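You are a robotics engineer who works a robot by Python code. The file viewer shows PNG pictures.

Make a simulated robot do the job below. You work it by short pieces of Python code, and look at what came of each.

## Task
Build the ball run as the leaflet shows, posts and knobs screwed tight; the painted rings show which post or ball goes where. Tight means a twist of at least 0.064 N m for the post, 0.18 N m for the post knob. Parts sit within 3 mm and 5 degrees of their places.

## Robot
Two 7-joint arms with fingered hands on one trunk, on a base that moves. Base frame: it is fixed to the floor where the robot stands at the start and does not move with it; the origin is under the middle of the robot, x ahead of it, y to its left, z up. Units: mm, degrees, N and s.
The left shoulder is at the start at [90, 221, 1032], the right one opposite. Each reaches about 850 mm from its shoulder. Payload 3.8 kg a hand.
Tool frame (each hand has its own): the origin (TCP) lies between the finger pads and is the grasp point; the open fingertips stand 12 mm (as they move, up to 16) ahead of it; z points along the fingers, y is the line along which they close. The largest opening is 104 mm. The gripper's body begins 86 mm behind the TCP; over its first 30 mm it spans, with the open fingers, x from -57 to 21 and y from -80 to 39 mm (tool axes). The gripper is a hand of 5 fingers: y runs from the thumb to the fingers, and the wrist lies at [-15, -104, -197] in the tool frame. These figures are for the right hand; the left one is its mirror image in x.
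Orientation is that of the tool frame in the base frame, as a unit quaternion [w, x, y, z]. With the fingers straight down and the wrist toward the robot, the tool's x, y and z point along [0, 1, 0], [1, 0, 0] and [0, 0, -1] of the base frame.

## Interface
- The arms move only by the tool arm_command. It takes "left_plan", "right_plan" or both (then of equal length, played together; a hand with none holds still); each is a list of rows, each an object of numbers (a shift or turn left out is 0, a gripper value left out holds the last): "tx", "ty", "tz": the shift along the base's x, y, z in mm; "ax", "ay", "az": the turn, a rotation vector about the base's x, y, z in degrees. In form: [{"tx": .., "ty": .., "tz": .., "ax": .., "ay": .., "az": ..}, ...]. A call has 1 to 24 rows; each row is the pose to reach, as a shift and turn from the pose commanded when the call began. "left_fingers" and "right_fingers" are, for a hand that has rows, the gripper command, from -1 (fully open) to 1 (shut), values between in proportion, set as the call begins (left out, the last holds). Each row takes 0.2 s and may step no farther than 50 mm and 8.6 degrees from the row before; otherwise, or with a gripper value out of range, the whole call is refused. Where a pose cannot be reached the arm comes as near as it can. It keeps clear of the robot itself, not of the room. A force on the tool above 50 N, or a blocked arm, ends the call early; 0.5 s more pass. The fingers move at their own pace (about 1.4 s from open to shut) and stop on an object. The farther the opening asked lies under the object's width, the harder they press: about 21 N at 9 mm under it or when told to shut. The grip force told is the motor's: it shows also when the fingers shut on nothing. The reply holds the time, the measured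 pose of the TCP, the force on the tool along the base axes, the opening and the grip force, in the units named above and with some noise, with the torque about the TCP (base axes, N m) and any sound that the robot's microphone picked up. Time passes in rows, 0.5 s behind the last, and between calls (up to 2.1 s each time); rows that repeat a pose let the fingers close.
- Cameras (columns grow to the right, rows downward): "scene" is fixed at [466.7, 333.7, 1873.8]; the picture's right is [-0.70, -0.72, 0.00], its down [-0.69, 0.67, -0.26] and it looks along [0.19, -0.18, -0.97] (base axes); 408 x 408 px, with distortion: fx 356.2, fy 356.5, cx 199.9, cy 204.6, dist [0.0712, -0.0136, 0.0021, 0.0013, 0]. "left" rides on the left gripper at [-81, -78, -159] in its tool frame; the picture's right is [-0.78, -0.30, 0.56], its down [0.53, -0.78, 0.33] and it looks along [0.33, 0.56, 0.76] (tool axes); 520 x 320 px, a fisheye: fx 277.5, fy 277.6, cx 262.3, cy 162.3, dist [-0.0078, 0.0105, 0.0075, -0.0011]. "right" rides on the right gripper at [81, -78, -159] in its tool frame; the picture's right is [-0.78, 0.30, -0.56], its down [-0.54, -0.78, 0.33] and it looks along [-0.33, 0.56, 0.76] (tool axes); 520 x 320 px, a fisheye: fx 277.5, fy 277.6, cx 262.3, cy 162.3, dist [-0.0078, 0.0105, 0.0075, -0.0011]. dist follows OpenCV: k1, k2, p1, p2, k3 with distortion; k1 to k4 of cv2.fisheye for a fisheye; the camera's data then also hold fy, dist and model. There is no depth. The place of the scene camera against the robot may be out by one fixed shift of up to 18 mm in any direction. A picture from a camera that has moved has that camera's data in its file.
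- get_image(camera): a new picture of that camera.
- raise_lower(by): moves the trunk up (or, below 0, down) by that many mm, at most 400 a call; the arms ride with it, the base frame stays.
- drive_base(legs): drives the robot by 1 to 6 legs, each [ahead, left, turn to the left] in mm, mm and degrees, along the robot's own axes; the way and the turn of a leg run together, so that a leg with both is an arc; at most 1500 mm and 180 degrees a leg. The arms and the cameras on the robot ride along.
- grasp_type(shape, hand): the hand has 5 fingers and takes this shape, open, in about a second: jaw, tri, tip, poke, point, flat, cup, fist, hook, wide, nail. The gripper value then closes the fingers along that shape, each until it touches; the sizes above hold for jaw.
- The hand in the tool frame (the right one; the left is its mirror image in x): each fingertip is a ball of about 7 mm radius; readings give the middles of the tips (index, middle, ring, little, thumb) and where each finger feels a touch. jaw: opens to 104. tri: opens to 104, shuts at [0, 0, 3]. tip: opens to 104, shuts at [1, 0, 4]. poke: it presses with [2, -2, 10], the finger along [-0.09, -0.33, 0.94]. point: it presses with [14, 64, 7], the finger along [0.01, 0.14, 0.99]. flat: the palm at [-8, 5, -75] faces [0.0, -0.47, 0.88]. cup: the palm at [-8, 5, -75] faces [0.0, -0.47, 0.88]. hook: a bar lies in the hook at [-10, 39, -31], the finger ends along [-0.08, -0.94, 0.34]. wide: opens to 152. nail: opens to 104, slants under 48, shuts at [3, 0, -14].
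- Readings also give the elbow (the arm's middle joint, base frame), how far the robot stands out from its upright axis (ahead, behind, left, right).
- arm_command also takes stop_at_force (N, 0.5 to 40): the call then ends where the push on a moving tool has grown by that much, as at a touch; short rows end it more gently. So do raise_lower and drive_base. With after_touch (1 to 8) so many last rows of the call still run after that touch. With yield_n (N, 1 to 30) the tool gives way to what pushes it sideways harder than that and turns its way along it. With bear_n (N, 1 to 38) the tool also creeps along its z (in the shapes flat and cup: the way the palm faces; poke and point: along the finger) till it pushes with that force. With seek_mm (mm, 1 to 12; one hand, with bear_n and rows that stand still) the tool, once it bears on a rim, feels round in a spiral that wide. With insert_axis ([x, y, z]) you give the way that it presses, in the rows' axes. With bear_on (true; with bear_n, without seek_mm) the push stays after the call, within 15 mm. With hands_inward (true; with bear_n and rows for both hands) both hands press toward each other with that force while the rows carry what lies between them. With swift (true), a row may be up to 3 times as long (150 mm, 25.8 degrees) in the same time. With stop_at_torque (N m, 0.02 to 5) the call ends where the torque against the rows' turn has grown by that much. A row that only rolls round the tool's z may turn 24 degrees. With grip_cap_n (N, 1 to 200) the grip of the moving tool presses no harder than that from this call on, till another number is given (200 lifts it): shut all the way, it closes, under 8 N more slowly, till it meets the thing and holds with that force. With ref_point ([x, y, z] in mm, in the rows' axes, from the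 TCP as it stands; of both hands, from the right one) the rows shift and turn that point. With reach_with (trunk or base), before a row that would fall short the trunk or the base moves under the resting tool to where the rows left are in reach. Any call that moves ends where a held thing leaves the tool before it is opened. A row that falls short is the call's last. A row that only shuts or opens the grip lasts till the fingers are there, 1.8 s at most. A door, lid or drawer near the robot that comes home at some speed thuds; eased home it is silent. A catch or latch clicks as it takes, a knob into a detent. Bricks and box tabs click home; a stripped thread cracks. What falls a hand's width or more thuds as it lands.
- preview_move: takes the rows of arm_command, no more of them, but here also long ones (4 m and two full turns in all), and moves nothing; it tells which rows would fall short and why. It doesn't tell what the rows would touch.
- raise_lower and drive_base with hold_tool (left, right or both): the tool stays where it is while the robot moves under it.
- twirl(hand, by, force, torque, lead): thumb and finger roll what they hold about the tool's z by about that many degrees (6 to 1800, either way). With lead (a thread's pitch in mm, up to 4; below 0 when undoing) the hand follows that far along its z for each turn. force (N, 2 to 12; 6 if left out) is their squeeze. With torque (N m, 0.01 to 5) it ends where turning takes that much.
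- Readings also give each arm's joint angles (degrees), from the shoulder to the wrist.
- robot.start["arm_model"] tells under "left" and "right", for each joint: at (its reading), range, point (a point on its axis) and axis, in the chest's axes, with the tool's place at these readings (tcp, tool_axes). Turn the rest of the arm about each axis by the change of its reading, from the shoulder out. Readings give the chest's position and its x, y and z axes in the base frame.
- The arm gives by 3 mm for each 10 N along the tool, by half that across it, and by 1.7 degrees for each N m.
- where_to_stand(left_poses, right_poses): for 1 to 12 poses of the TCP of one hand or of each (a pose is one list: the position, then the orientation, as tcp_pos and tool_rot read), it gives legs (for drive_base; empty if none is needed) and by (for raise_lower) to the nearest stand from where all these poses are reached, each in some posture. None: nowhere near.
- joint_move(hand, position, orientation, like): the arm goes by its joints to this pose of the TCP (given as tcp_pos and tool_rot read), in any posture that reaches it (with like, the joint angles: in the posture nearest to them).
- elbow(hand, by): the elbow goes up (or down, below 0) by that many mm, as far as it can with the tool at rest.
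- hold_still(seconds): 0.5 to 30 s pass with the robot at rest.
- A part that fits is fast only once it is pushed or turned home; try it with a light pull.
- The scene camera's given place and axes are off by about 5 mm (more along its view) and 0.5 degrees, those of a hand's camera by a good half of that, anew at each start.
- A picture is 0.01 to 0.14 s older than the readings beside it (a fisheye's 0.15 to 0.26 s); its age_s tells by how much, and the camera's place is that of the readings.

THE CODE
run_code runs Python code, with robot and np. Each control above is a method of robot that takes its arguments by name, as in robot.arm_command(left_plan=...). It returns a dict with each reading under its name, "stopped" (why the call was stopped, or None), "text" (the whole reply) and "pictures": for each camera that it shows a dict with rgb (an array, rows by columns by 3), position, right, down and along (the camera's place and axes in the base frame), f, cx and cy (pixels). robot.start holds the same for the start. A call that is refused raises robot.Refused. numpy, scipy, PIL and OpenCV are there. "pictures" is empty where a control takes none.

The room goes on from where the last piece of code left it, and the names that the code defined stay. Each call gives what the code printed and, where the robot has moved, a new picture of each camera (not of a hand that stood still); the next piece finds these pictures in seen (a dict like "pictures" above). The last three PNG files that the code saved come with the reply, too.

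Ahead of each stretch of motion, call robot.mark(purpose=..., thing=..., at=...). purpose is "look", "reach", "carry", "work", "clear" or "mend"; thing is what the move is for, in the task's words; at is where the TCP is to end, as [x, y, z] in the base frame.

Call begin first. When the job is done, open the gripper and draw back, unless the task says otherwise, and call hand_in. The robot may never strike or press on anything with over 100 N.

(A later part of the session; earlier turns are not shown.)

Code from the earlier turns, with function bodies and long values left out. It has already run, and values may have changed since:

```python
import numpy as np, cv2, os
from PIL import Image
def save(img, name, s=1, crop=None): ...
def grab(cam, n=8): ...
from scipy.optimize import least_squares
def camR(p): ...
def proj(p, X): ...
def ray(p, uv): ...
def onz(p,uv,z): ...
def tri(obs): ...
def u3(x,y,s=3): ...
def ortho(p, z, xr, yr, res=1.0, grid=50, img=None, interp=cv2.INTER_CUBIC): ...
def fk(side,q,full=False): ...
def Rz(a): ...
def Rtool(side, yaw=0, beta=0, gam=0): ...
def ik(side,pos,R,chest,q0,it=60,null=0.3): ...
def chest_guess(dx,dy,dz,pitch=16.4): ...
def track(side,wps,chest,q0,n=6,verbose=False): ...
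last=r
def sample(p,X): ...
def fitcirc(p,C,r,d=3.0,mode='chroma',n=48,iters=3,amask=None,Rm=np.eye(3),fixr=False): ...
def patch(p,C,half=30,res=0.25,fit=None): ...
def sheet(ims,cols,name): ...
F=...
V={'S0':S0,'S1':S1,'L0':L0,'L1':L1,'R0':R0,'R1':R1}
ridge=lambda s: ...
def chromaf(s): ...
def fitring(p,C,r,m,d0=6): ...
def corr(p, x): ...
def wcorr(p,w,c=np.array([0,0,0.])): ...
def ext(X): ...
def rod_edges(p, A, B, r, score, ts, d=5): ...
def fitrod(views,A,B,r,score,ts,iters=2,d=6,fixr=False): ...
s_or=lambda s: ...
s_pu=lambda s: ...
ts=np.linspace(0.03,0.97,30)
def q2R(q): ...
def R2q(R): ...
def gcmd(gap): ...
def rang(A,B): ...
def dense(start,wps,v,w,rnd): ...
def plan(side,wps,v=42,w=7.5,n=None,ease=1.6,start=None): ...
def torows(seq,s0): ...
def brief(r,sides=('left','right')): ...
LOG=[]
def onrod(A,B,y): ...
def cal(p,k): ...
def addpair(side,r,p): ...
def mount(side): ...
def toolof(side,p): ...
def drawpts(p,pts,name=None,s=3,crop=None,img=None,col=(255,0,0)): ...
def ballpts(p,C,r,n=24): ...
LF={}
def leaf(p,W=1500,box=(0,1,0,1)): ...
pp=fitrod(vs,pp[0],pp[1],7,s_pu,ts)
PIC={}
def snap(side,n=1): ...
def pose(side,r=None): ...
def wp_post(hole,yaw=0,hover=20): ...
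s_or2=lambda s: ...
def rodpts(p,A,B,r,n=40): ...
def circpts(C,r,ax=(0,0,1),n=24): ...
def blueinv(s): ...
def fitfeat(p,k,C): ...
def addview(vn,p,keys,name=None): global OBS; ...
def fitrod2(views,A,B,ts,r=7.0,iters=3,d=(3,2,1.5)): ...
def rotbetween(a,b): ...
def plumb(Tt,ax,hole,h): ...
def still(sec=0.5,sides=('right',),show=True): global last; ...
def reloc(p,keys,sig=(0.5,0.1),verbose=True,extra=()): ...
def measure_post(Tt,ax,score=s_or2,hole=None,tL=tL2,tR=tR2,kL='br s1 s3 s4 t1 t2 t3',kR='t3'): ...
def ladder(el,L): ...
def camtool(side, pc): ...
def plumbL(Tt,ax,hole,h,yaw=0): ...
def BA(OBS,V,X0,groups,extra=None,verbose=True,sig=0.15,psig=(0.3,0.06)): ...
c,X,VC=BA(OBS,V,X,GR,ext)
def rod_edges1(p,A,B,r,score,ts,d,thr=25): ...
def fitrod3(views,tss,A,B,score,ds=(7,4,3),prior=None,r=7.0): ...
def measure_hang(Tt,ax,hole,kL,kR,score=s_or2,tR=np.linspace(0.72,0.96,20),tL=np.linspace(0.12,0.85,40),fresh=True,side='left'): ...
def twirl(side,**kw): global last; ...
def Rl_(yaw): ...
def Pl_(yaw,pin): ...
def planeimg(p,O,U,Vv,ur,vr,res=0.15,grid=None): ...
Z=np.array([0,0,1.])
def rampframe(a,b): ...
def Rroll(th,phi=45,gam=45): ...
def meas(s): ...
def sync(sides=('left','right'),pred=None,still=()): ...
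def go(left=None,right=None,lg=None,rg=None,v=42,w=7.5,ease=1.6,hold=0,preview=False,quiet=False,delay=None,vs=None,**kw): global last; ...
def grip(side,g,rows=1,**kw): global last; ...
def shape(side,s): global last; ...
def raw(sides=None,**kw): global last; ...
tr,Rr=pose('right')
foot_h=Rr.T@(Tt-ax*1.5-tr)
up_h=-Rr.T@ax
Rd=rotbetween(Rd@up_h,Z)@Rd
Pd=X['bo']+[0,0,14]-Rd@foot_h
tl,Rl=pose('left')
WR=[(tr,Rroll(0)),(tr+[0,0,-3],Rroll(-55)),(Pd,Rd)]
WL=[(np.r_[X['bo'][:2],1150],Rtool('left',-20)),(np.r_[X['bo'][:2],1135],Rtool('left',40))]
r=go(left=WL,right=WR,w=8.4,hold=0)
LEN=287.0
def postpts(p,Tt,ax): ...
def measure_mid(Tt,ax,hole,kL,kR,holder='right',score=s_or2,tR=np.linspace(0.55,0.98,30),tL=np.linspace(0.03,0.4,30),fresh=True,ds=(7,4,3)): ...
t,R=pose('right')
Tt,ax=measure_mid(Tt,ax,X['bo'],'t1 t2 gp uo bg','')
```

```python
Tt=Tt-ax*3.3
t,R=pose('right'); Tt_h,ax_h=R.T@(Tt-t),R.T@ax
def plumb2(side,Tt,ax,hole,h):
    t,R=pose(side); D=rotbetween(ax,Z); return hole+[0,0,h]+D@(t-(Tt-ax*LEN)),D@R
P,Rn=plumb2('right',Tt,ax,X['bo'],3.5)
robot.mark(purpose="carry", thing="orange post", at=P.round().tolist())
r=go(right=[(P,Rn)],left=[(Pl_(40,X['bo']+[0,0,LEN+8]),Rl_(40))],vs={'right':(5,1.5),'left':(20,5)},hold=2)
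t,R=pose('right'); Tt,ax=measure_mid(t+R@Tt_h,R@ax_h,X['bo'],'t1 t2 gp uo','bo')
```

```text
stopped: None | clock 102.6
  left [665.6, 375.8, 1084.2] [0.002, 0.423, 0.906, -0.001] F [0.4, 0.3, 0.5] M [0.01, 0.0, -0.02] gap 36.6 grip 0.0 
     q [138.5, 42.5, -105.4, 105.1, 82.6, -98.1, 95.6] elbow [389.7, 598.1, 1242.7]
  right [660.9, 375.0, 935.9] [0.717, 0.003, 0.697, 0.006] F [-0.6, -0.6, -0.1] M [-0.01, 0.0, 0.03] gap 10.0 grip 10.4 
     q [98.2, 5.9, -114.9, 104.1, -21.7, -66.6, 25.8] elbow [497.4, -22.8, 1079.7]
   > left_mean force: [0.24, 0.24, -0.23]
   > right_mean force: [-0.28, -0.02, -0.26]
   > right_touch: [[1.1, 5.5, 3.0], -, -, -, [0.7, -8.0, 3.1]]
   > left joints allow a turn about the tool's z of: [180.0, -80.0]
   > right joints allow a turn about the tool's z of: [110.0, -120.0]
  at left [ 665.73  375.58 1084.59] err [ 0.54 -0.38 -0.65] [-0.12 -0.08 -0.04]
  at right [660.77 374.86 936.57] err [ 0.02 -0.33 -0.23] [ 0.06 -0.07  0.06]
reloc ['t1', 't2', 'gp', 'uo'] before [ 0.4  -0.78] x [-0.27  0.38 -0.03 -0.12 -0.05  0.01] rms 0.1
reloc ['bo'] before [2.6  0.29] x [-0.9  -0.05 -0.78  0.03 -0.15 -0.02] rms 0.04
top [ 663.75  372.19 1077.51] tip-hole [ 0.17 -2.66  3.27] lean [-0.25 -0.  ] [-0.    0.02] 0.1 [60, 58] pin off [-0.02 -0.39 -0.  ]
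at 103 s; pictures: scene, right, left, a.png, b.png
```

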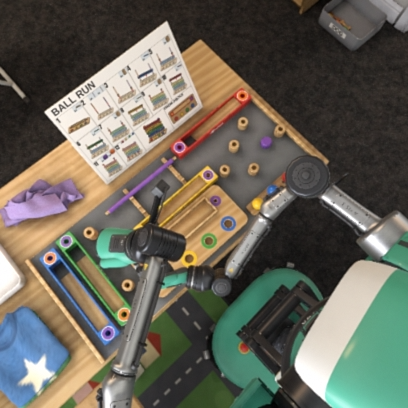

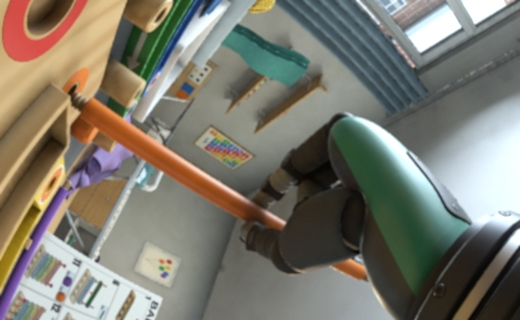

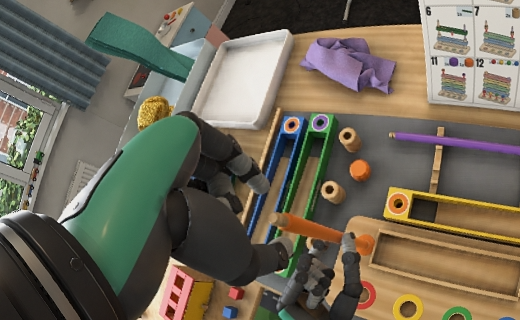

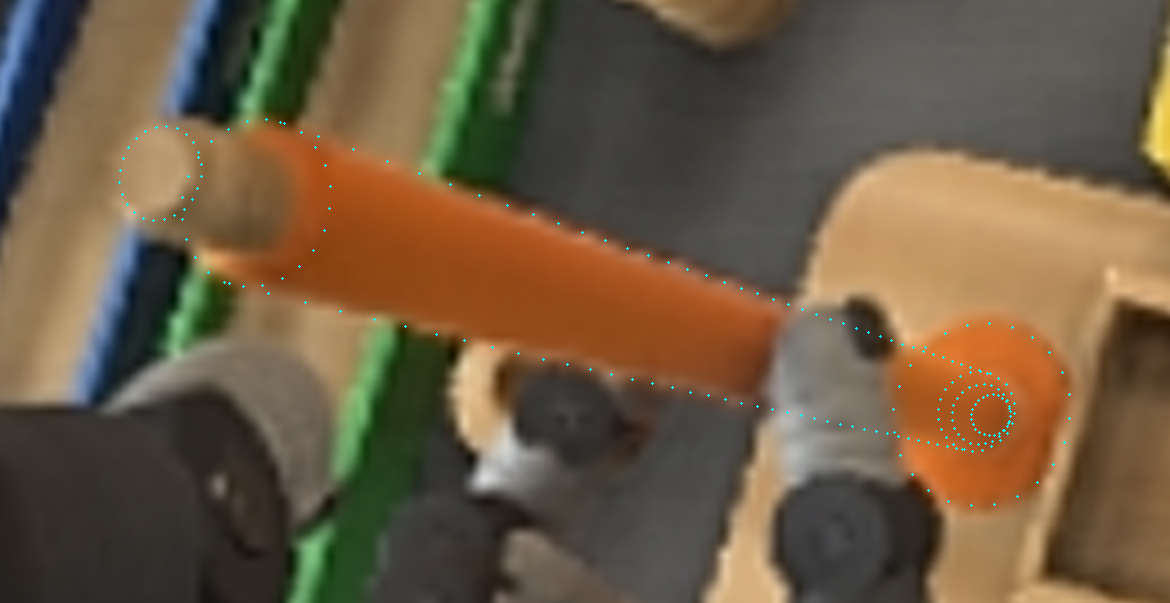

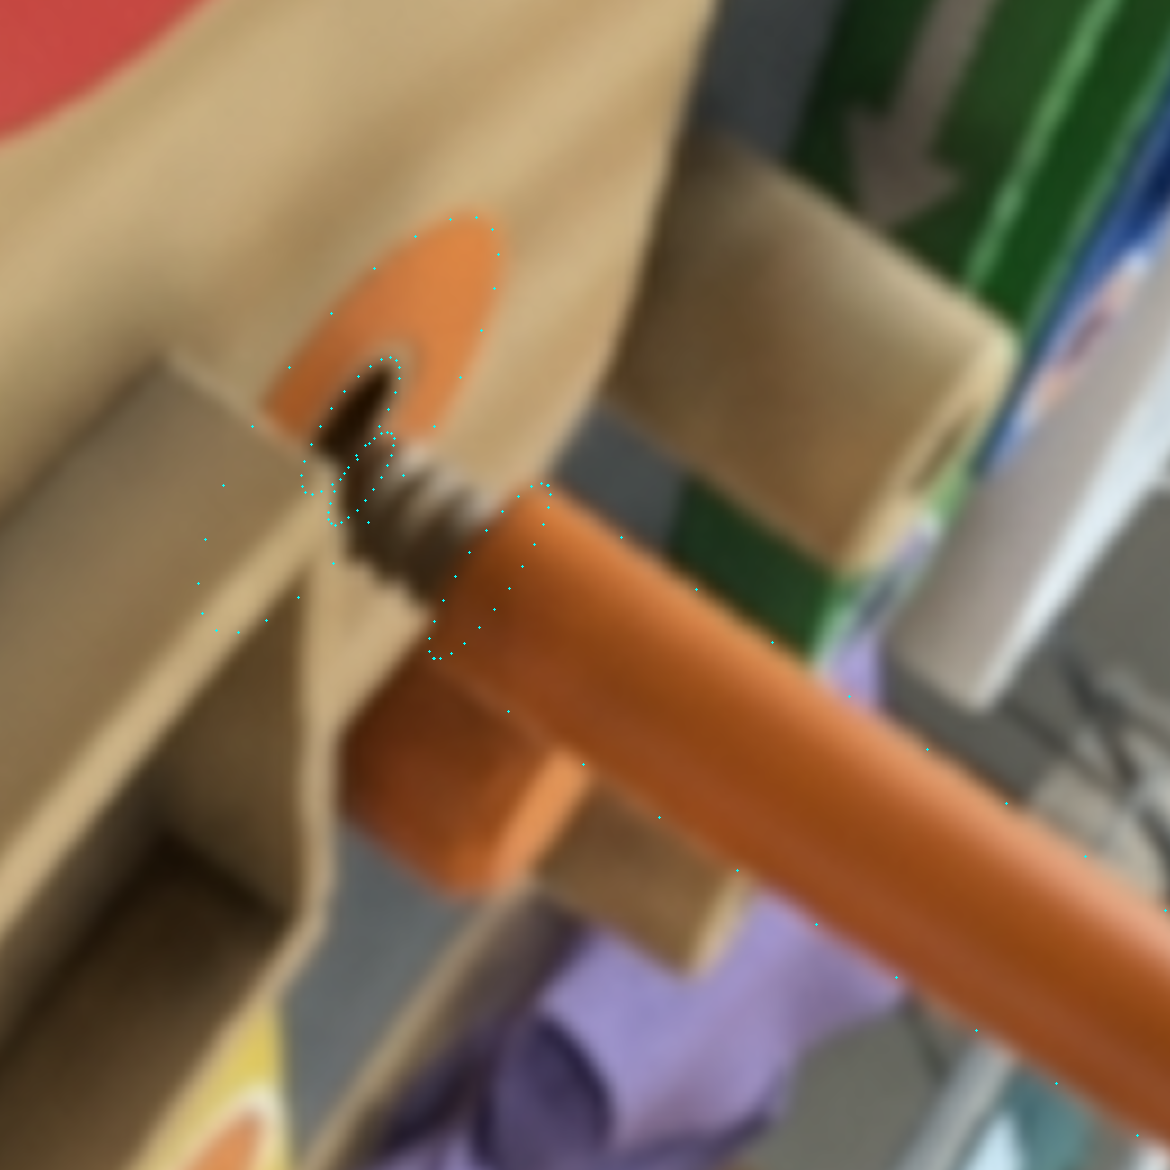

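```python
t0,R=pose('right'); Tt_h,ax_h=R.T@(Tt-t0),R.T@ax
robot.mark(purpose="work", thing="orange post", at=(t0+[0,2.8,-6]).round().tolist())
rows=[dict(tx=-0.2,ty=2.8,tz=-z) for z in(0,0.5,2,3.5,5,6.5,8,9.5,11,12.5,14,15.5,17,18.5)]
r=raw(right_plan=rows,stop_at_force=2)
t,R=pose('right'); print(t-t0)
Tt,ax=measure_mid(t+R@Tt_h,R@ax_h,X['bo'],'t1 t2 gp uo','')
```

```text
stopped: stopped in row 7 (right hand): the force on the tool changed by as much as was asked; the commanded pose now lies on the row's line, as far along as the tool got | clock 104.6
  right [661.4, 376.5, 931.6] [0.717, 0.003, 0.697, 0.005] F [0.1, -1.6, 0.8] M [-0.01, 0.03, 0.0] gap 10.6 grip 9.9 
     q [97.2, 5.1, -115.1, 102.9, -22.3, -66.6, 26.0] elbow [496.2, -19.8, 1073.9]
   > right_touch: [[0.8, 5.4, 2.9], -, -, -, [0.7, -8.9, 2.6]]
   > right joints allow a turn about the tool's z of: [110.0, -120.0]
   > stopped in row 7 (right hand): the force on the tool changed by as much as was asked; the commanded pose now lies on the row's line, as far along as the tool got
  at right [660.21 376.5  931.13]
[-0.56  1.64 -5.44]
reloc ['t1', 't2', 'gp', 'uo'] before [ 0.39 -0.83] x [-0.27  0.47 -0.15 -0.11 -0.06  0.04] rms 0.09
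reloc: none
top [ 665.    375.27 1072.08] tip-hole [ 0.01  1.32 -2.16] lean [ 0.03 -0.18] [0.06 0.08] 0.12 [60, 56] pin off [ 0.96 -2.72 -0.01]
at 105 s; pictures: scene, right, a.png, b.png
```

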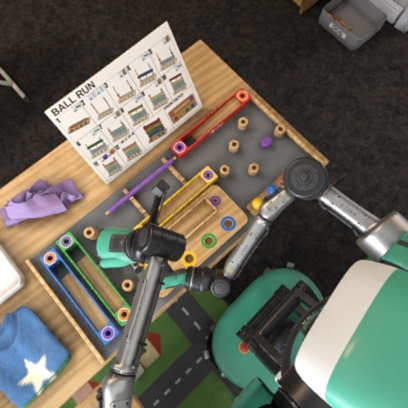

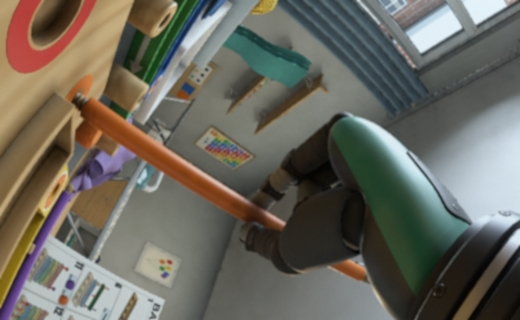

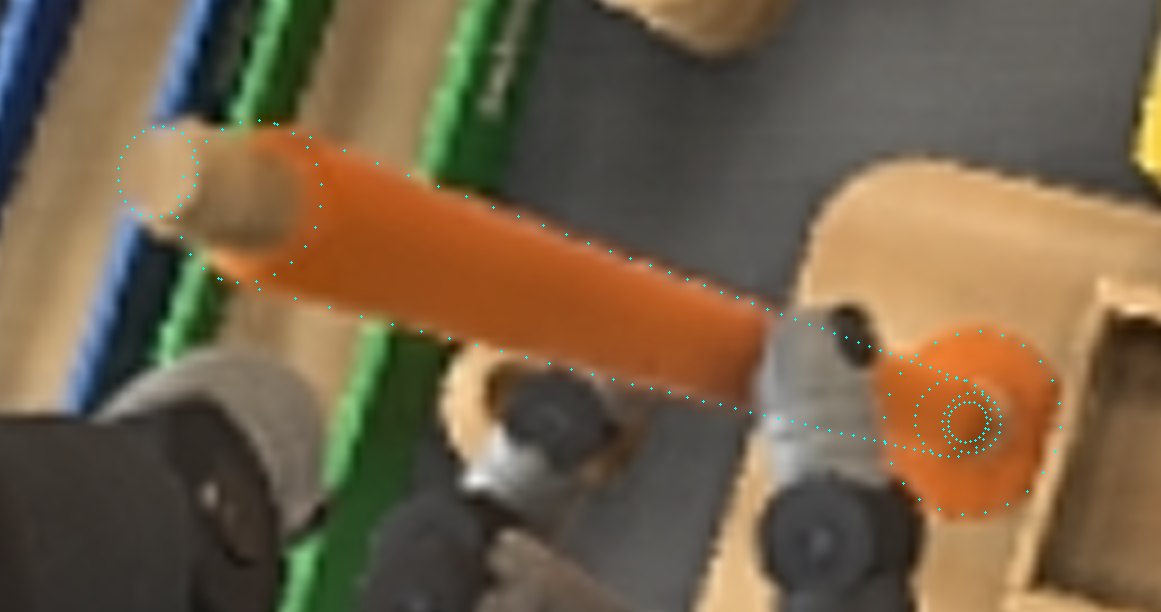

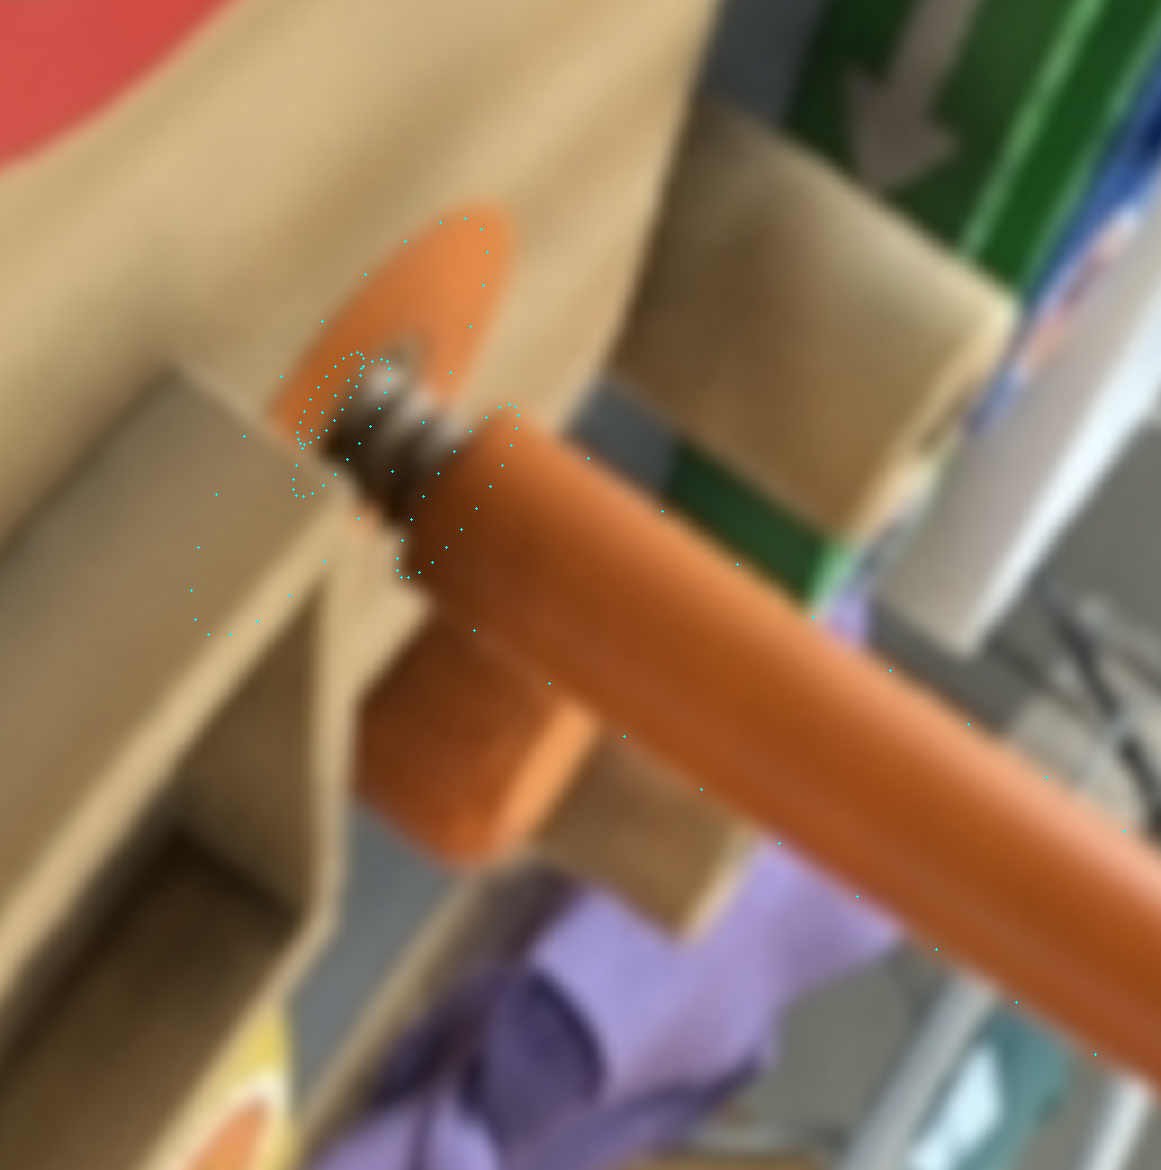

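```python
pin=np.r_[X['bo'][:2]+[0.1,0.2],Tt[2]-23]
def Pl_(yaw,pin): return pin-Rl_(yaw)@np.array([-0.6,-1.2,3.0])
robot.mark(purpose="reach", thing="orange post", at=Pl_(40,pin).round().tolist())
r=go(left=[(Pl_(40,pin),Rl_(40))],v=14,lg=gcmd(24))
r=grip('left',1.0,grip_cap_n=12)
tc=r['left_touch']; ok=tc[0] is not None and tc[4] is not None and r['left_grip_force']>9
print(ok)
if ok:
    r=grip('right',gcmd(34))
    Ra=snap('right',4)
    t0,R=pose('left'); tc=r['left_touch']; ref=R@np.r_[((np.array(tc[0])+np.array(tc[4]))/2)[:2],0]; print(ref)
```

```text
stopped: None | clock 105.9
  left [664.4, 376.4, 1052.2] [0.003, 0.423, 0.906, -0.001] F [-0.2, 0.5, -0.5] M [0.01, 0.0, 0.0] gap 25.1 grip 0.0 
     q [135.7, 43.9, -106.6, 108.3, 79.8, -96.1, 98.5] elbow [397.5, 603.0, 1230.9]
   > right_touch: [[0.8, 6.2, 3.2], -, -, -, [0.8, -9.3, 2.5]]
   > left joints allow a turn about the tool's z of: [190.0, -100.0]
  at left [ 665.05  376.31 1051.7 ] err [-0.4   0.02 -0.38] [-0.12 -0.09 -0.02]
stopped: None | clock 107.4
  left [664.4, 376.5, 1052.1] [0.003, 0.423, 0.906, -0.001] F [0.2, 0.4, 0.1] M [0.0, 0.0, 0.01] gap 11.7 grip 11.6 
     q [135.7, 43.9, -106.6, 108.3, 79.7, -96.2, 98.5] elbow [397.5, 603.0, 1230.9]
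   > left_mean force: [-0.1, 0.27, -0.03]
   > left_touch: [[-0.3, 5.7, 3.6], -, -, -, [-0.6, -7.8, 2.5]]
   > right_mean force: [0.7, -1.91, 0.0]
   > right_touch: [[0.4, 5.5, 3.5], -, -, -, [1.7, -8.9, 3.0]]
   > left joints allow a turn about the tool's z of: [190.0, -100.0]
   tips [[-1.1, 10.4, 3.5], [7.7, -3.1, -51.7], [24.6, -7.0, -59.7], [35.1, -8.3, -65.7], [-0.4, -13.2, 1.4]]
True
stopped: None | clock 109.1
  right [659.7, 378.2, 931.9] [0.717, 0.003, 0.697, 0.006] F [0.3, 0.2, 0.2] M [-0.01, -0.02, 0.03] gap 34.8 grip 0.1 
     q [97.3, 5.1, -115.0, 102.9, -22.3, -66.6, 26.0] elbow [497.2, -18.7, 1073.0]
   > left_mean force: [0.24, -0.17, -0.14]
   > left_touch: [[-0.2, 5.6, 4.7], -, -, -, [-1.0, -8.3, 2.9]]
   > right_mean force: [0.21, -0.54, -0.27]
   > right joints allow a turn about the tool's z of: [110.0, -120.0]
   tips [[-0.6, 23.5, 3.6], [-7.9, -4.1, -48.9], [-24.9, -6.8, -56.0], [-37.0, -7.8, -62.3], [0.7, -25.8, 2.6]]
[-0.65 -1.33  0.  ]
at 109 s; pictures: scene, right, left
```

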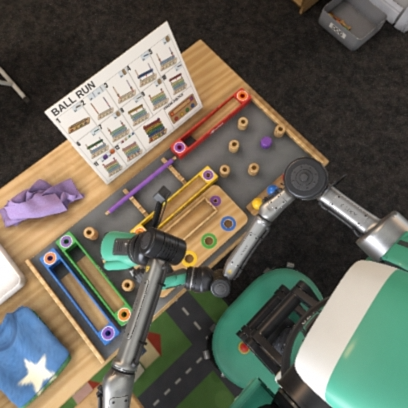

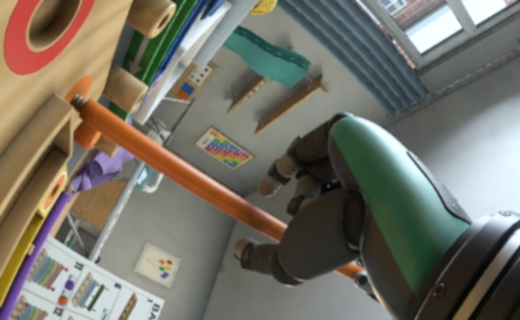

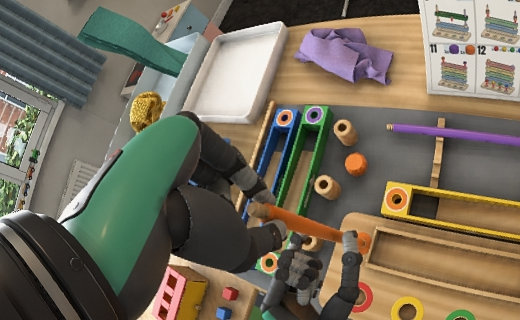

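```python
robot.mark(purpose="work", thing="orange post", at=t0.round().tolist())
rows=[dict(az=-8.4*k) for k in range(1,18)]
r=raw(left_plan=rows,ref_point=ref.round(2).tolist(),bear_n=2.5,stop_at_torque=0.09)
Rb=snap('right',4)
t1,R=pose('left')
r=raw(left_plan=[dict(tz=z) for z in(0.7,1.4,2.1,2.8,3.5)],stop_at_force=4.5)
Rc_=snap('right',4); print(t1-t0,pose('left')[0]-t1)
im=np.hstack([cv2.resize(p['rgb'][70:135,55:115],None,fx=9,fy=9,interpolation=cv2.INTER_CUBIC) for p in(Ra,Rb,Rc_)]); Image.fromarray(im).save('a.png')
```

```text
stopped: None | clock 113.0
  left [663.0, 374.2, 1049.4] [0.002, 0.993, -0.115, 0.002] F [3.6, 1.0, 2.2] M [0.0, 0.0, -0.01] gap 10.7 grip 12.1 
     q [110.0, 46.4, -80.8, 75.8, 128.1, -93.4, -66.7] elbow [422.8, 613.3, 1149.8]
   > left_touch: [[-0.5, 6.6, 3.5], -, -, -, [0.6, -8.4, 3.7]]
   > left joints allow a turn about the tool's z of: [50.0, -240.0]
  at left [ 663.16  374.72 1049.93]
stopped: None | clock 114.3
  left [662.7, 373.6, 1051.3] [0.0, 0.993, -0.115, 0.0] F [0.6, 1.4, -3.3] M [0.01, 0.0, 0.01] gap 11.0 grip 12.1 
     q [110.2, 46.3, -80.7, 75.8, 128.1, -93.7, -66.2] elbow [422.8, 613.3, 1149.8]
   > left_touch: [[0.4, 5.6, 3.3], -, -, -, [-0.1, -8.8, 2.7]]
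   > left joints allow a turn about the tool's z of: [40.0, -240.0]
  at left [ 662.83  374.28 1050.5 ]
[-1.74 -1.64 -1.64] [-0.33 -0.44  0.57]
at 114 s; pictures: scene, left, a.png
```

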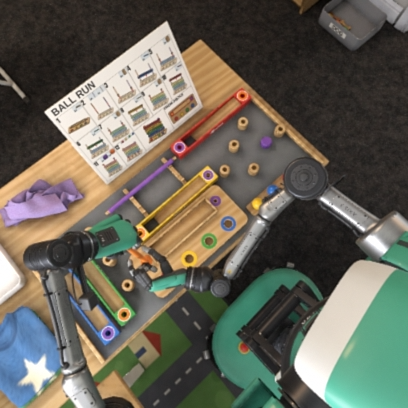

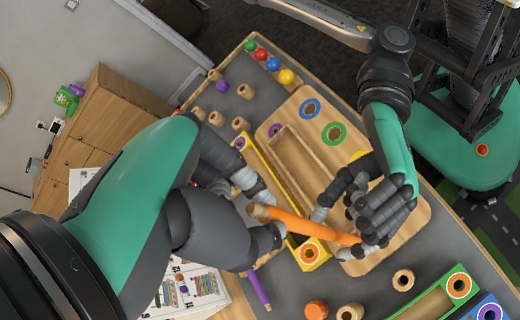

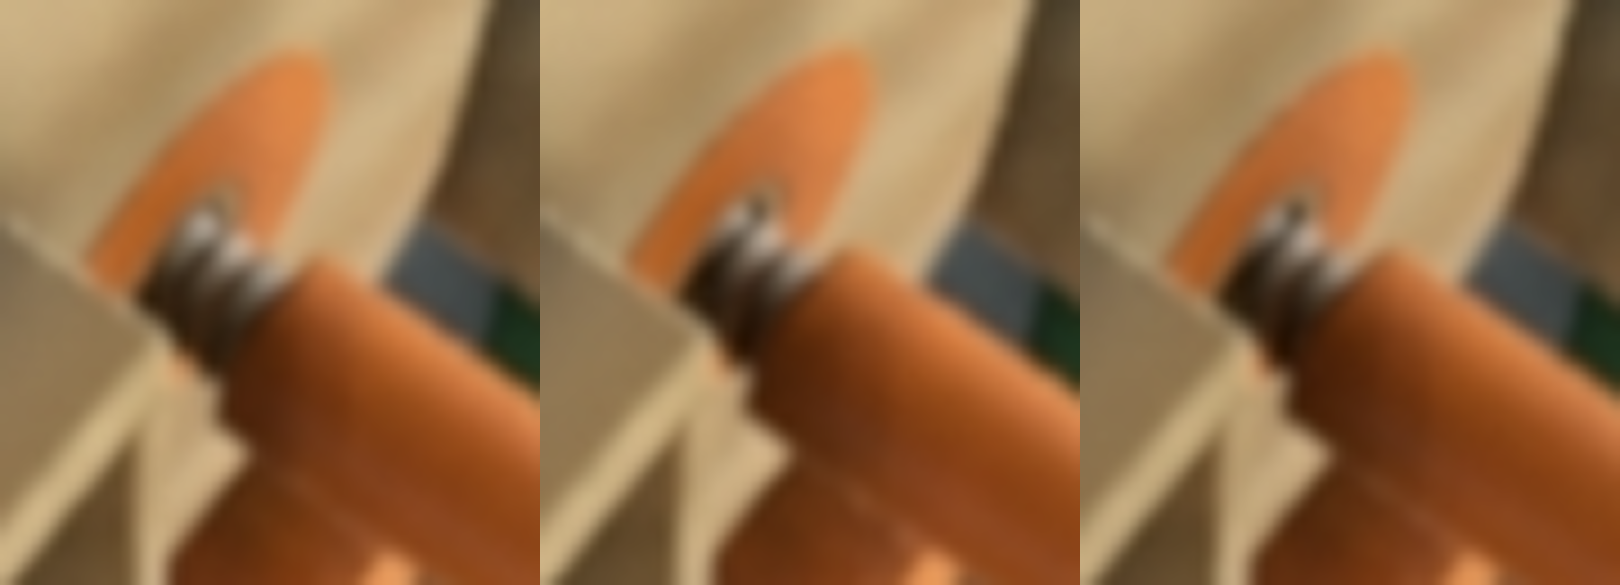

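```python
r=raw(left_plan=[dict(tx=0.5,ty=0.7,tz=-1.5)])
def twirl(side,**kw):
    global last
    t0=pose(side)[0]; r=robot.twirl(hand=side,**kw); last=r; LOG.append(r); sync(still=[s for s in('left','right') if s!=side]); brief(r,(side,)); print('  moved',pose(side)[0]-t0, r[side+'_fingertips']); return r
r=twirl('left',by=1500,force=8,torque=0.095,lead=3)
Rd_=snap('right',4)
im=np.hstack([cv2.resize(p['rgb'][70:135,55:115],None,fx=9,fy=9,interpolation=cv2.INTER_CUBIC) for p in(Rc_,Rd_)]); Image.fromarray(im).save('a.png')
```

```text
stopped: None | clock 114.8
  left [664.8, 374.0, 1049.9] [-0.001, 0.994, -0.113, 0.001] F [-1.3, 2.3, 0.1] M [-0.02, -0.03, 0.0] gap 11.1 grip 11.9 
     q [110.1, 46.2, -80.7, 75.6, 128.0, -93.6, -66.3] elbow [421.6, 613.6, 1145.3]
   > left_touch: [[-0.7, 6.1, 3.0], -, -, -, [0.1, -8.4, 2.3]]
   > left joints allow a turn about the tool's z of: [40.0, -240.0]
  at left [ 663.79  373.9  1050.38]
stopped: None | clock 174.1
  left [664.0, 373.3, 1042.4] [-0.001, 0.994, -0.113, 0.001] F [-0.6, 0.2, -0.8] M [-0.02, 0.03, -0.01] gap 15.8 grip 0.1 
     q [109.2, 46.6, -80.6, 76.2, 127.5, -92.9, -66.5] elbow [422.0, 616.7, 1143.2]
   > fingers rolled: 1143.0
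   > strokes: 30
  moved [-0.21 -0.68 -7.19] [[-5.4, 15.0, 4.1], [8.9, -2.1, -50.5], [24.6, -6.5, -59.3], [37.1, -5.8, -65.2], [2.9, -15.8, 3.0]]
at 174 s; pictures: scene, left, a.png
```

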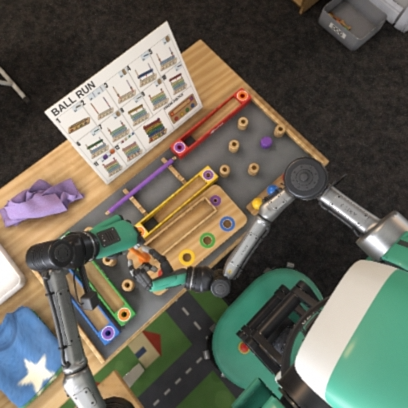

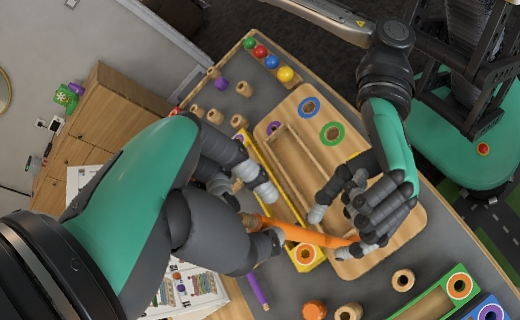

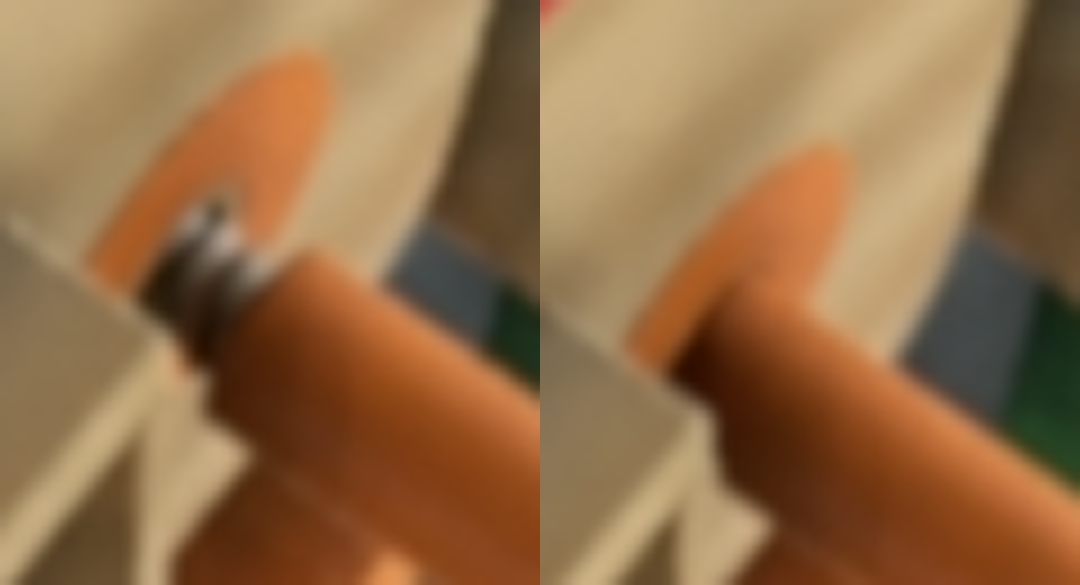

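```python
Lc=reloc(cal(snap('left',4),'L'),'t2 t3 go s2 s3 s5',sig=(0.6,0.12)); Sc=cal(grab('scene',6),'S')
# base model in its own frame (origin between the holes, u toward orange)
def frame_of(a,b):
    u=a-b; u[2]=0; u/=np.linalg.norm(u); return (a+b)/2,np.array([[u[1],u[0],0],[-u[0],u[1],0],[0,0,1.]])
C0,RB0=frame_of(X['bo'],X['bp']); BM={k:RB0.T@(X[k]-C0) for k in('bo','bp','br','bg','bb')}; BM['by']=(BM['br']+BM['bg'])/2; print(BM)
def findring(p,k,C,rad=16):
    # coarse search by colour, then fine fit
    col={'bo':(235,125,55),'bp':(125,75,150),'br':(210,60,50),'bg':(75,155,70),'bb':(70,115,190)}[k]; r0=F[k][1]-4
    g=np.arange(-rad,rad+.1,1.0); best=None; col=np.array(col,float); col/=col.sum()
    a=np.arange(16)*np.pi/8; ring=np.c_[np.cos(a),np.sin(a),0*a]*r0
    Pn=np.array([[C+[dx,dy,0]+ring for dy in g] for dx in g]); s=np.nan_to_num(sample(p,Pn),nan=0.0); s=s/(s.sum(-1,keepdims=True)+1e-6)
    e=np.minimum(np.linalg.norm(s-col,axis=-1),0.15).mean(-1); i,j=np.unravel_index(e.argmin(),e.shape)
    return fitring(p,C+[g[i],g[j],0],*F[k][1:],d0=4)
def fitbase(obs,C=None):
    P_=[]
    for p,keys in obs:
        for k in keys.split():
            f=findring(p,k,BASE[k])
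            if f and f['res']<0.4: P_.append((k,f['C'],p['model']!='radial')); print('  ',k,(f['C']-BASE[k])[:2],round(f['res'],2),f['n'])
    c0,R0_=frame_of(BASE['bo'],BASE['bp'])
    def res(x): return np.concatenate([(c0+np.r_[x[:2],0]+Rz(x[2])@R0_@BM[k]-c)[:2]*(1 if h else 0.6) for k,c,h in P_])
    s=least_squares(res,np.zeros(3),loss='soft_l1',f_scale=0.3); x=s.x
    for k in BM: BASE[k]=c0+np.r_[x[:2],0]+Rz(x[2])@R0_@BM[k]
    u=BASE['bo']-BASE['bp']; print('base moved',x,'rms',np.sqrt((s.fun**2).mean()).round(2),'bo',BASE['bo'],'bp',BASE['bp'],'yaw',np.degrees(np.arctan2(-u[0],u[1])).round(2))
BASE={k:C0+RB0@BM[k] for k in BM}
fitbase([(Lc,'bp bg bb'),(Sc,'bp bg bb br')])
Tt=BASE['bo']+[0,0,275.]; ax=Z.copy(); Rc=cal(snap('right',3),'R')
A,B,rr,e,n=fitrod3([Lc,Rc],[np.linspace(0.03,0.45,30),np.linspace(0.55,0.97,30)],Tt-ax*15,Tt-ax*275,s_or2); print(A,B,rr,e,n)
t,R=pose('left'); print('top in left',R.T@(A-[0,0,8]-t))
drawpts(Lc,postpts(Lc,Tt,ax),'a.png',6,(200,150,420,300),col=(0,255,255)); drawpts(Rc,np.vstack([postpts(Rc,Tt,ax),circpts(BASE['bo'],16.7)]),'b.png',12,(50,70,140,150),col=(0,255,255));
for k in('yo','yp'):
    f=fitring(Sc,X[k]+[-3,0,0],*F[k][1:]); print(k,f and f['C']-X[k])
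```

```text
reloc ['t2', 't3', 'go', 's2', 's3'] before [ 0.16 -0.75] x [ 0.17  0.39  0.31 -0.13 -0.05 -0.01] rms 0.1
{'bo': array([  0.  , 139.98,  -0.01]), 'bp': array([   0.  , -139.98,    0.01]), 'br': array([-80.31, 120.01,  -0.02]), 'bg': array([-80.27, -40.16,  -0.01]), 'bb': array([ -80.29, -120.17,   -0.03]), 'by': array([-80.29,  39.93,  -0.02])}
   bp [ 0.66 -0.29] 0.18 36
   bg [4.49 2.43] 0.19 48
   bb [1.69 2.81] 0.19 48
   bp [ 0.63 -0.58] 0.23 45
   bg [4.54 2.21] 0.1 48
   bb [1.63 2.27] 0.09 48
base moved [ 5.86 -0.64 -2.12] rms 0.11 bo [675.84 373.91 787.24] bp [654.29  94.79 787.26] yaw -4.42
[ 674.95  373.78 1047.24] [675.8  374.22 787.24] [-0.21  0.07] 0.1172532927331935 [45, 55]
top in left [10.95 -3.09  3.97]
yo [ 0.79 -0.16  0.  ]
yp [-2.22 -0.28  0.  ]
at 174 s; pictures: a.png, b.png
```

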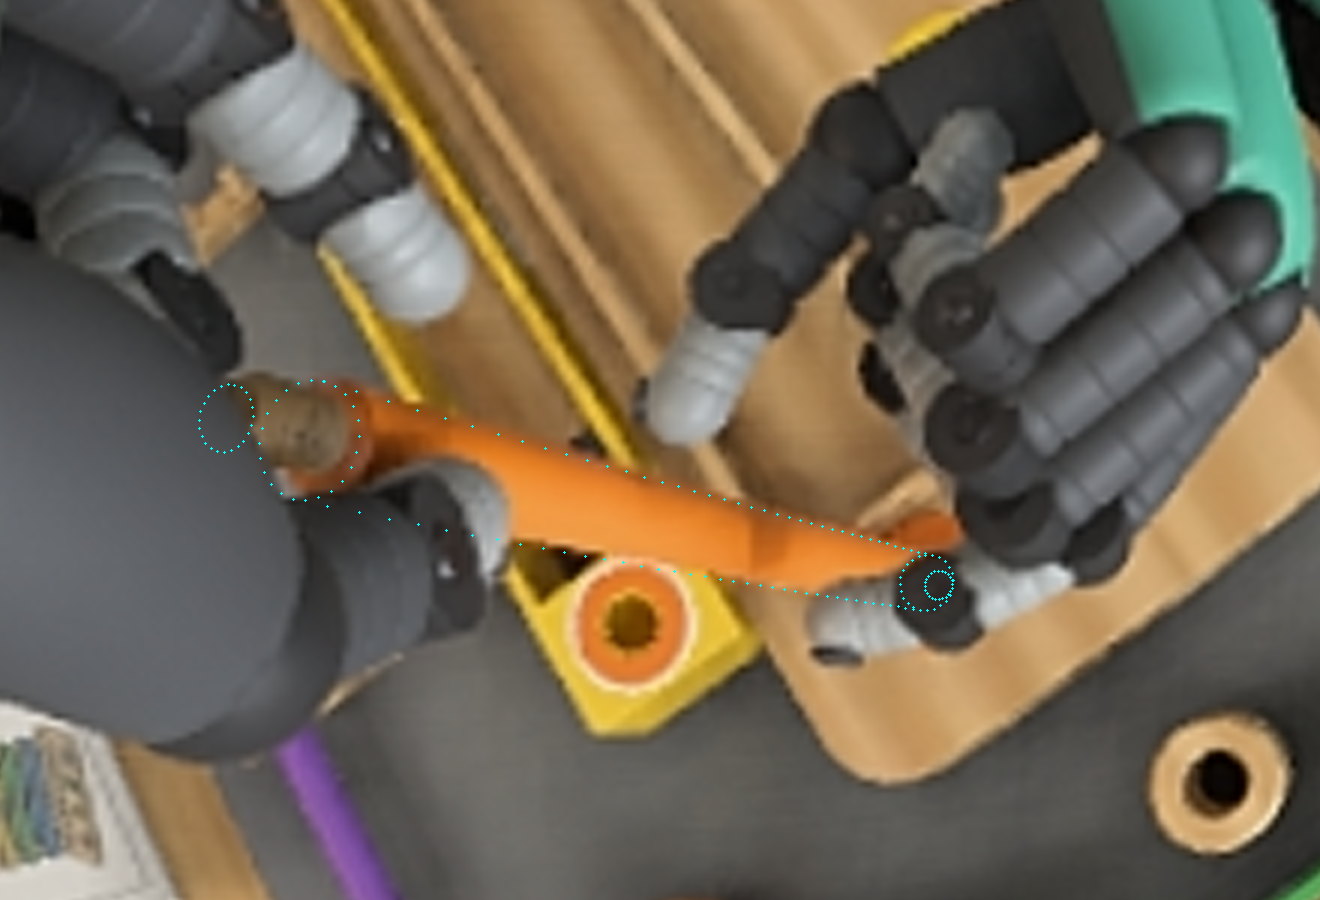

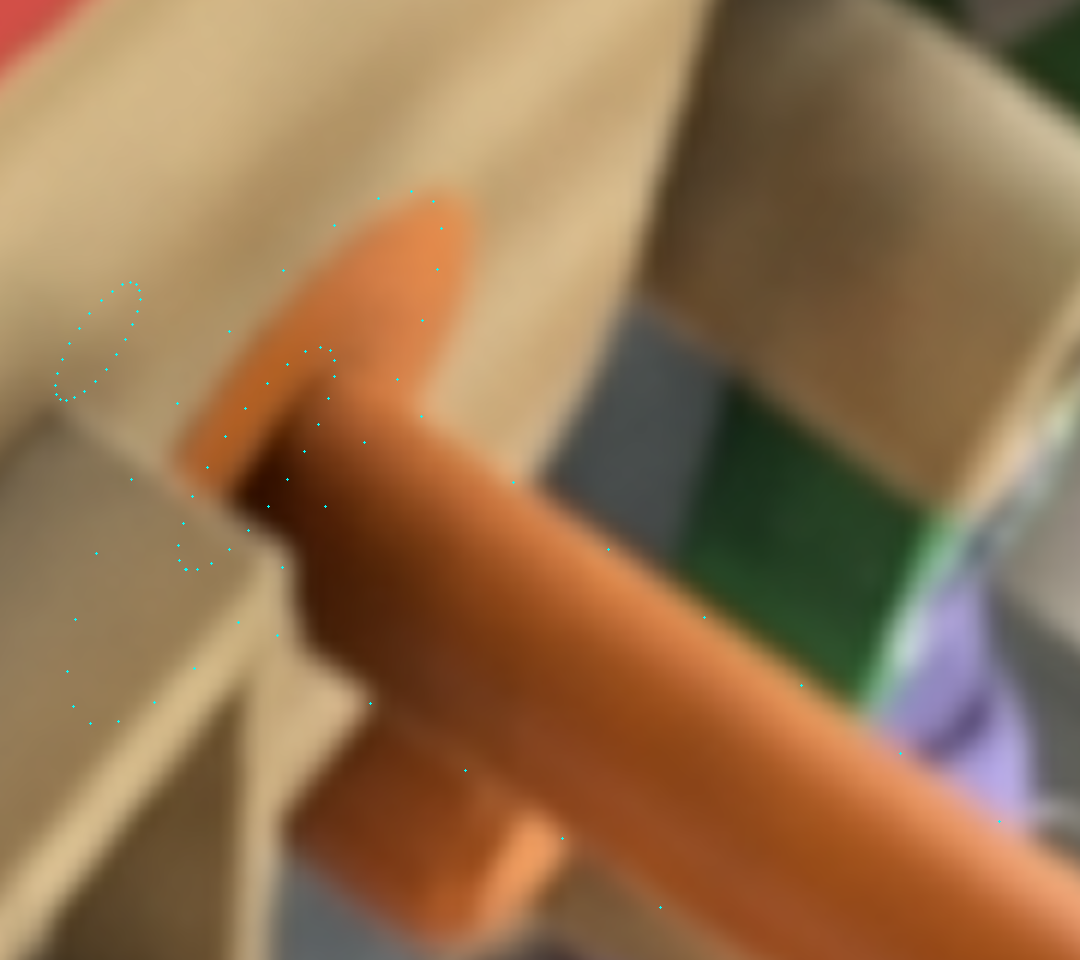

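```python
pin=np.r_[A[:2]+[0.3,0],1039.]
WL=[(Pl_(-100,pin),Rl_(-100)),(Pl_(-15,pin),Rl_(-15))]
vs_=[cal(V[k],k[0]) for k in('S0',)]+[VC['L1'],VC['L8'],VC['R1'],VC['R8']]
pA,pB,rr,e,n=fitrod3(vs_,[ts,ts,np.linspace(0.35,0.97,20),ts,np.linspace(0.02,0.45,20)],pp[0],pp[1],s_pu); print(pA,pB,rr,e,n)
yawp=np.degrees(np.arctan2(-(pA-pB)[0],(pA-pB)[1])); axp=(pA-pB)/np.linalg.norm(pA-pB)
footp=onrod(pA,pB,355.9)+axp*13.1; Cm=footp-axp*LEN/2; print(Cm,yawp)
Rg=Rtool('right',yawp); G=Cm-Rg@np.array([0.3,-1.0,3.2])
tr,Rr=pose('right')
WR=[(tr+[-35,-10,5],Rr),(np.array([650,235,950.]),Rtool('right',40,-35,20)),(np.array([800,205,900.]),Rtool('right',5,0,3)),(G+[0,0,40],Rg)]
go(left=WL,right=WR,vs={'left':(6,8),'right':(42,7.5)},preview=True)
```

```text
[858.74 355.92 786.85] [848.39  92.85 786.41] [-0.06 -0.29 -0.49 -0.1  -0.26] 0.1593291003433392 [60, 60, 40, 60, 40]
[853.61 225.6  786.63] -2.254269022415086
21 rows; every row is in reach
at 174 s; pictures: scene
```

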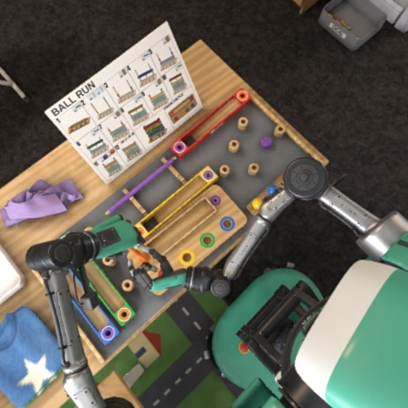

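```python
def handmodel(side,gap,shp='tip'):
    g=gap/2+7
    S=[(0,-g,3,8),(0,-g-7,-11,9),(3,-g/2-27,-40,12),(6,-42,-75,18),(0,g,3,8),(3,g/2+24,-14,9),(8,g/3+38,-38,10),(10,35,-65,12),
       (-35,15,-80,23),(0,15,-80,23),(-35,-15,-105,23),(0,-15,-105,23),(-15,-55,-132,38),(-15,-80,-165,42),(-15,-104,-197,55),(81,-78,-159,33),(45,-85,-170,15)]
    if shp=='tip': S+=[(-10,25,-35,10),(-27,22,-42,10),(-45,18,-48,10),(-9,-4,-48,8),(-9,10,-36,9)]
    else: S+=[(-11,g,4,8),(-28,g,0,8),(-43,g,-12,8),(-11,g/2+24,-14,9),(-28,g/2+24,-18,9),(-45,g/2+24,-28,9),(-28,g/3+38,-42,10),(-47,g/3+34,-48,10)]
    S=np.array(S,float)
    if side=='left': S[:,0]*=-1
    return S
POSTS=['bo']
def clear(side,wps,gap=30,shp='tip',start=None,floor=812,extra=None):
    Ps,Qs=dense(start or pose(side),wps,42,7.5,0); S=handmodel(side,gap,shp)
    if extra is not None: S=np.vstack([S,extra])
    W=Ps[::4,None,:]+np.einsum('nij,kj->nki',Qs[::4],S[:,:3]); out=[]
    for k in POSTS:
        d=np.hypot(np.linalg.norm(W[...,:2]-BASE[k][:2],axis=-1),np.maximum(W[...,2]-1058,0))-7-S[:,3]
        i,j=np.unravel_index(d.argmin(),d.shape); out.append(f'{k}: {d.min():.0f} mm at {i/(len(W)-1):.2f} part {S[j,:3]}')
    d=W[...,2]-S[:,3]; i,j=np.unravel_index(d.argmin(),d.shape); out.append(f'lowest z {d.min():.0f} part {S[j,:3]} at {W[i,j].round()}')
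    nl=np.cross(LF['br']-LF['bl'],LF['tl']-LF['bl']); nl/=np.linalg.norm(nl); nl*=np.sign(nl[2]); d=(W-LF['bl'])@nl-S[:,3]; out.append(f'leaflet {d.min():.0f}')
    print(side,' | '.join(out))
clear('right',WR,34)
robot.mark(purpose="reach", thing="orange post", at=WL[-1][0].round().tolist())
```

```text
right bo: 9 mm at 0.00 part [  0. -24.   3.] | lowest z 812 part [  81.  -78. -159.] at [504. 300. 845.] | leaflet 74
at 174 s; pictures: none, as the robot has not moved
```

```python
r=go(left=WL,right=WR,vs={'left':(6,8),'right':(42,7.5)},lg=gcmd(32),rg=gcmd(30),delay={'left':1},hold=1)
Lc=reloc(cal(snap('left',3),'L'),'t1 t2 t3 gp',sig=(0.6,0.12))
t,R=pose('left'); print('post in left',R.T@(pin-t))
Tt=np.r_[pin[:2],1061.5]
drawpts(Lc,postpts(Lc,Tt,Z),'a.png',7,(210,150,400,290),col=(0,255,255));
```

```text
stopped: None | clock 179.4
  left [677.3, 375.5, 1042.1] [0.004, 0.793, 0.61, 0.002] F [-0.3, 0.3, 0.4] M [0.02, -0.01, -0.01] gap 28.9 grip 0.0 
     q [122.3, 59.9, -93.4, 110.3, 83.6, -70.1, 38.5] elbow [361.3, 660.9, 1166.4]
  right [854.6, 224.8, 830.5] [-0.001, 0.719, 0.695, 0.002] F [0.8, 0.6, 0.0] M [0.01, 0.01, 0.02] gap 30.8 grip 0.0 
     q [86.0, -4.3, -72.7, 37.8, 39.6, -63.0, 48.9] elbow [487.3, 29.5, 1042.5]
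   > left joints allow a turn about the tool's z of: [130.0, -150.0]
   > right joints allow a turn about the tool's z of: [20.0, -50.0]
  at left [ 677.96  374.53 1041.9 ] err [ 1.39  0.48 -0.1 ] [-0.13 -0.24  0.07]
  at right [854.2  225.01 830.02] err [-0.4  -0.25  0.19] [ 0.13 -0.03  0.15]
reloc ['t1', 't2', 't3', 'gp'] before [-0.59 -1.59] x [ 0.26  0.81  0.16 -0.23  0.1   0.05] rms 0.14
post in left [-1.42 -2.44  2.89]
at 179 s; pictures: scene, right, left, a.png
```

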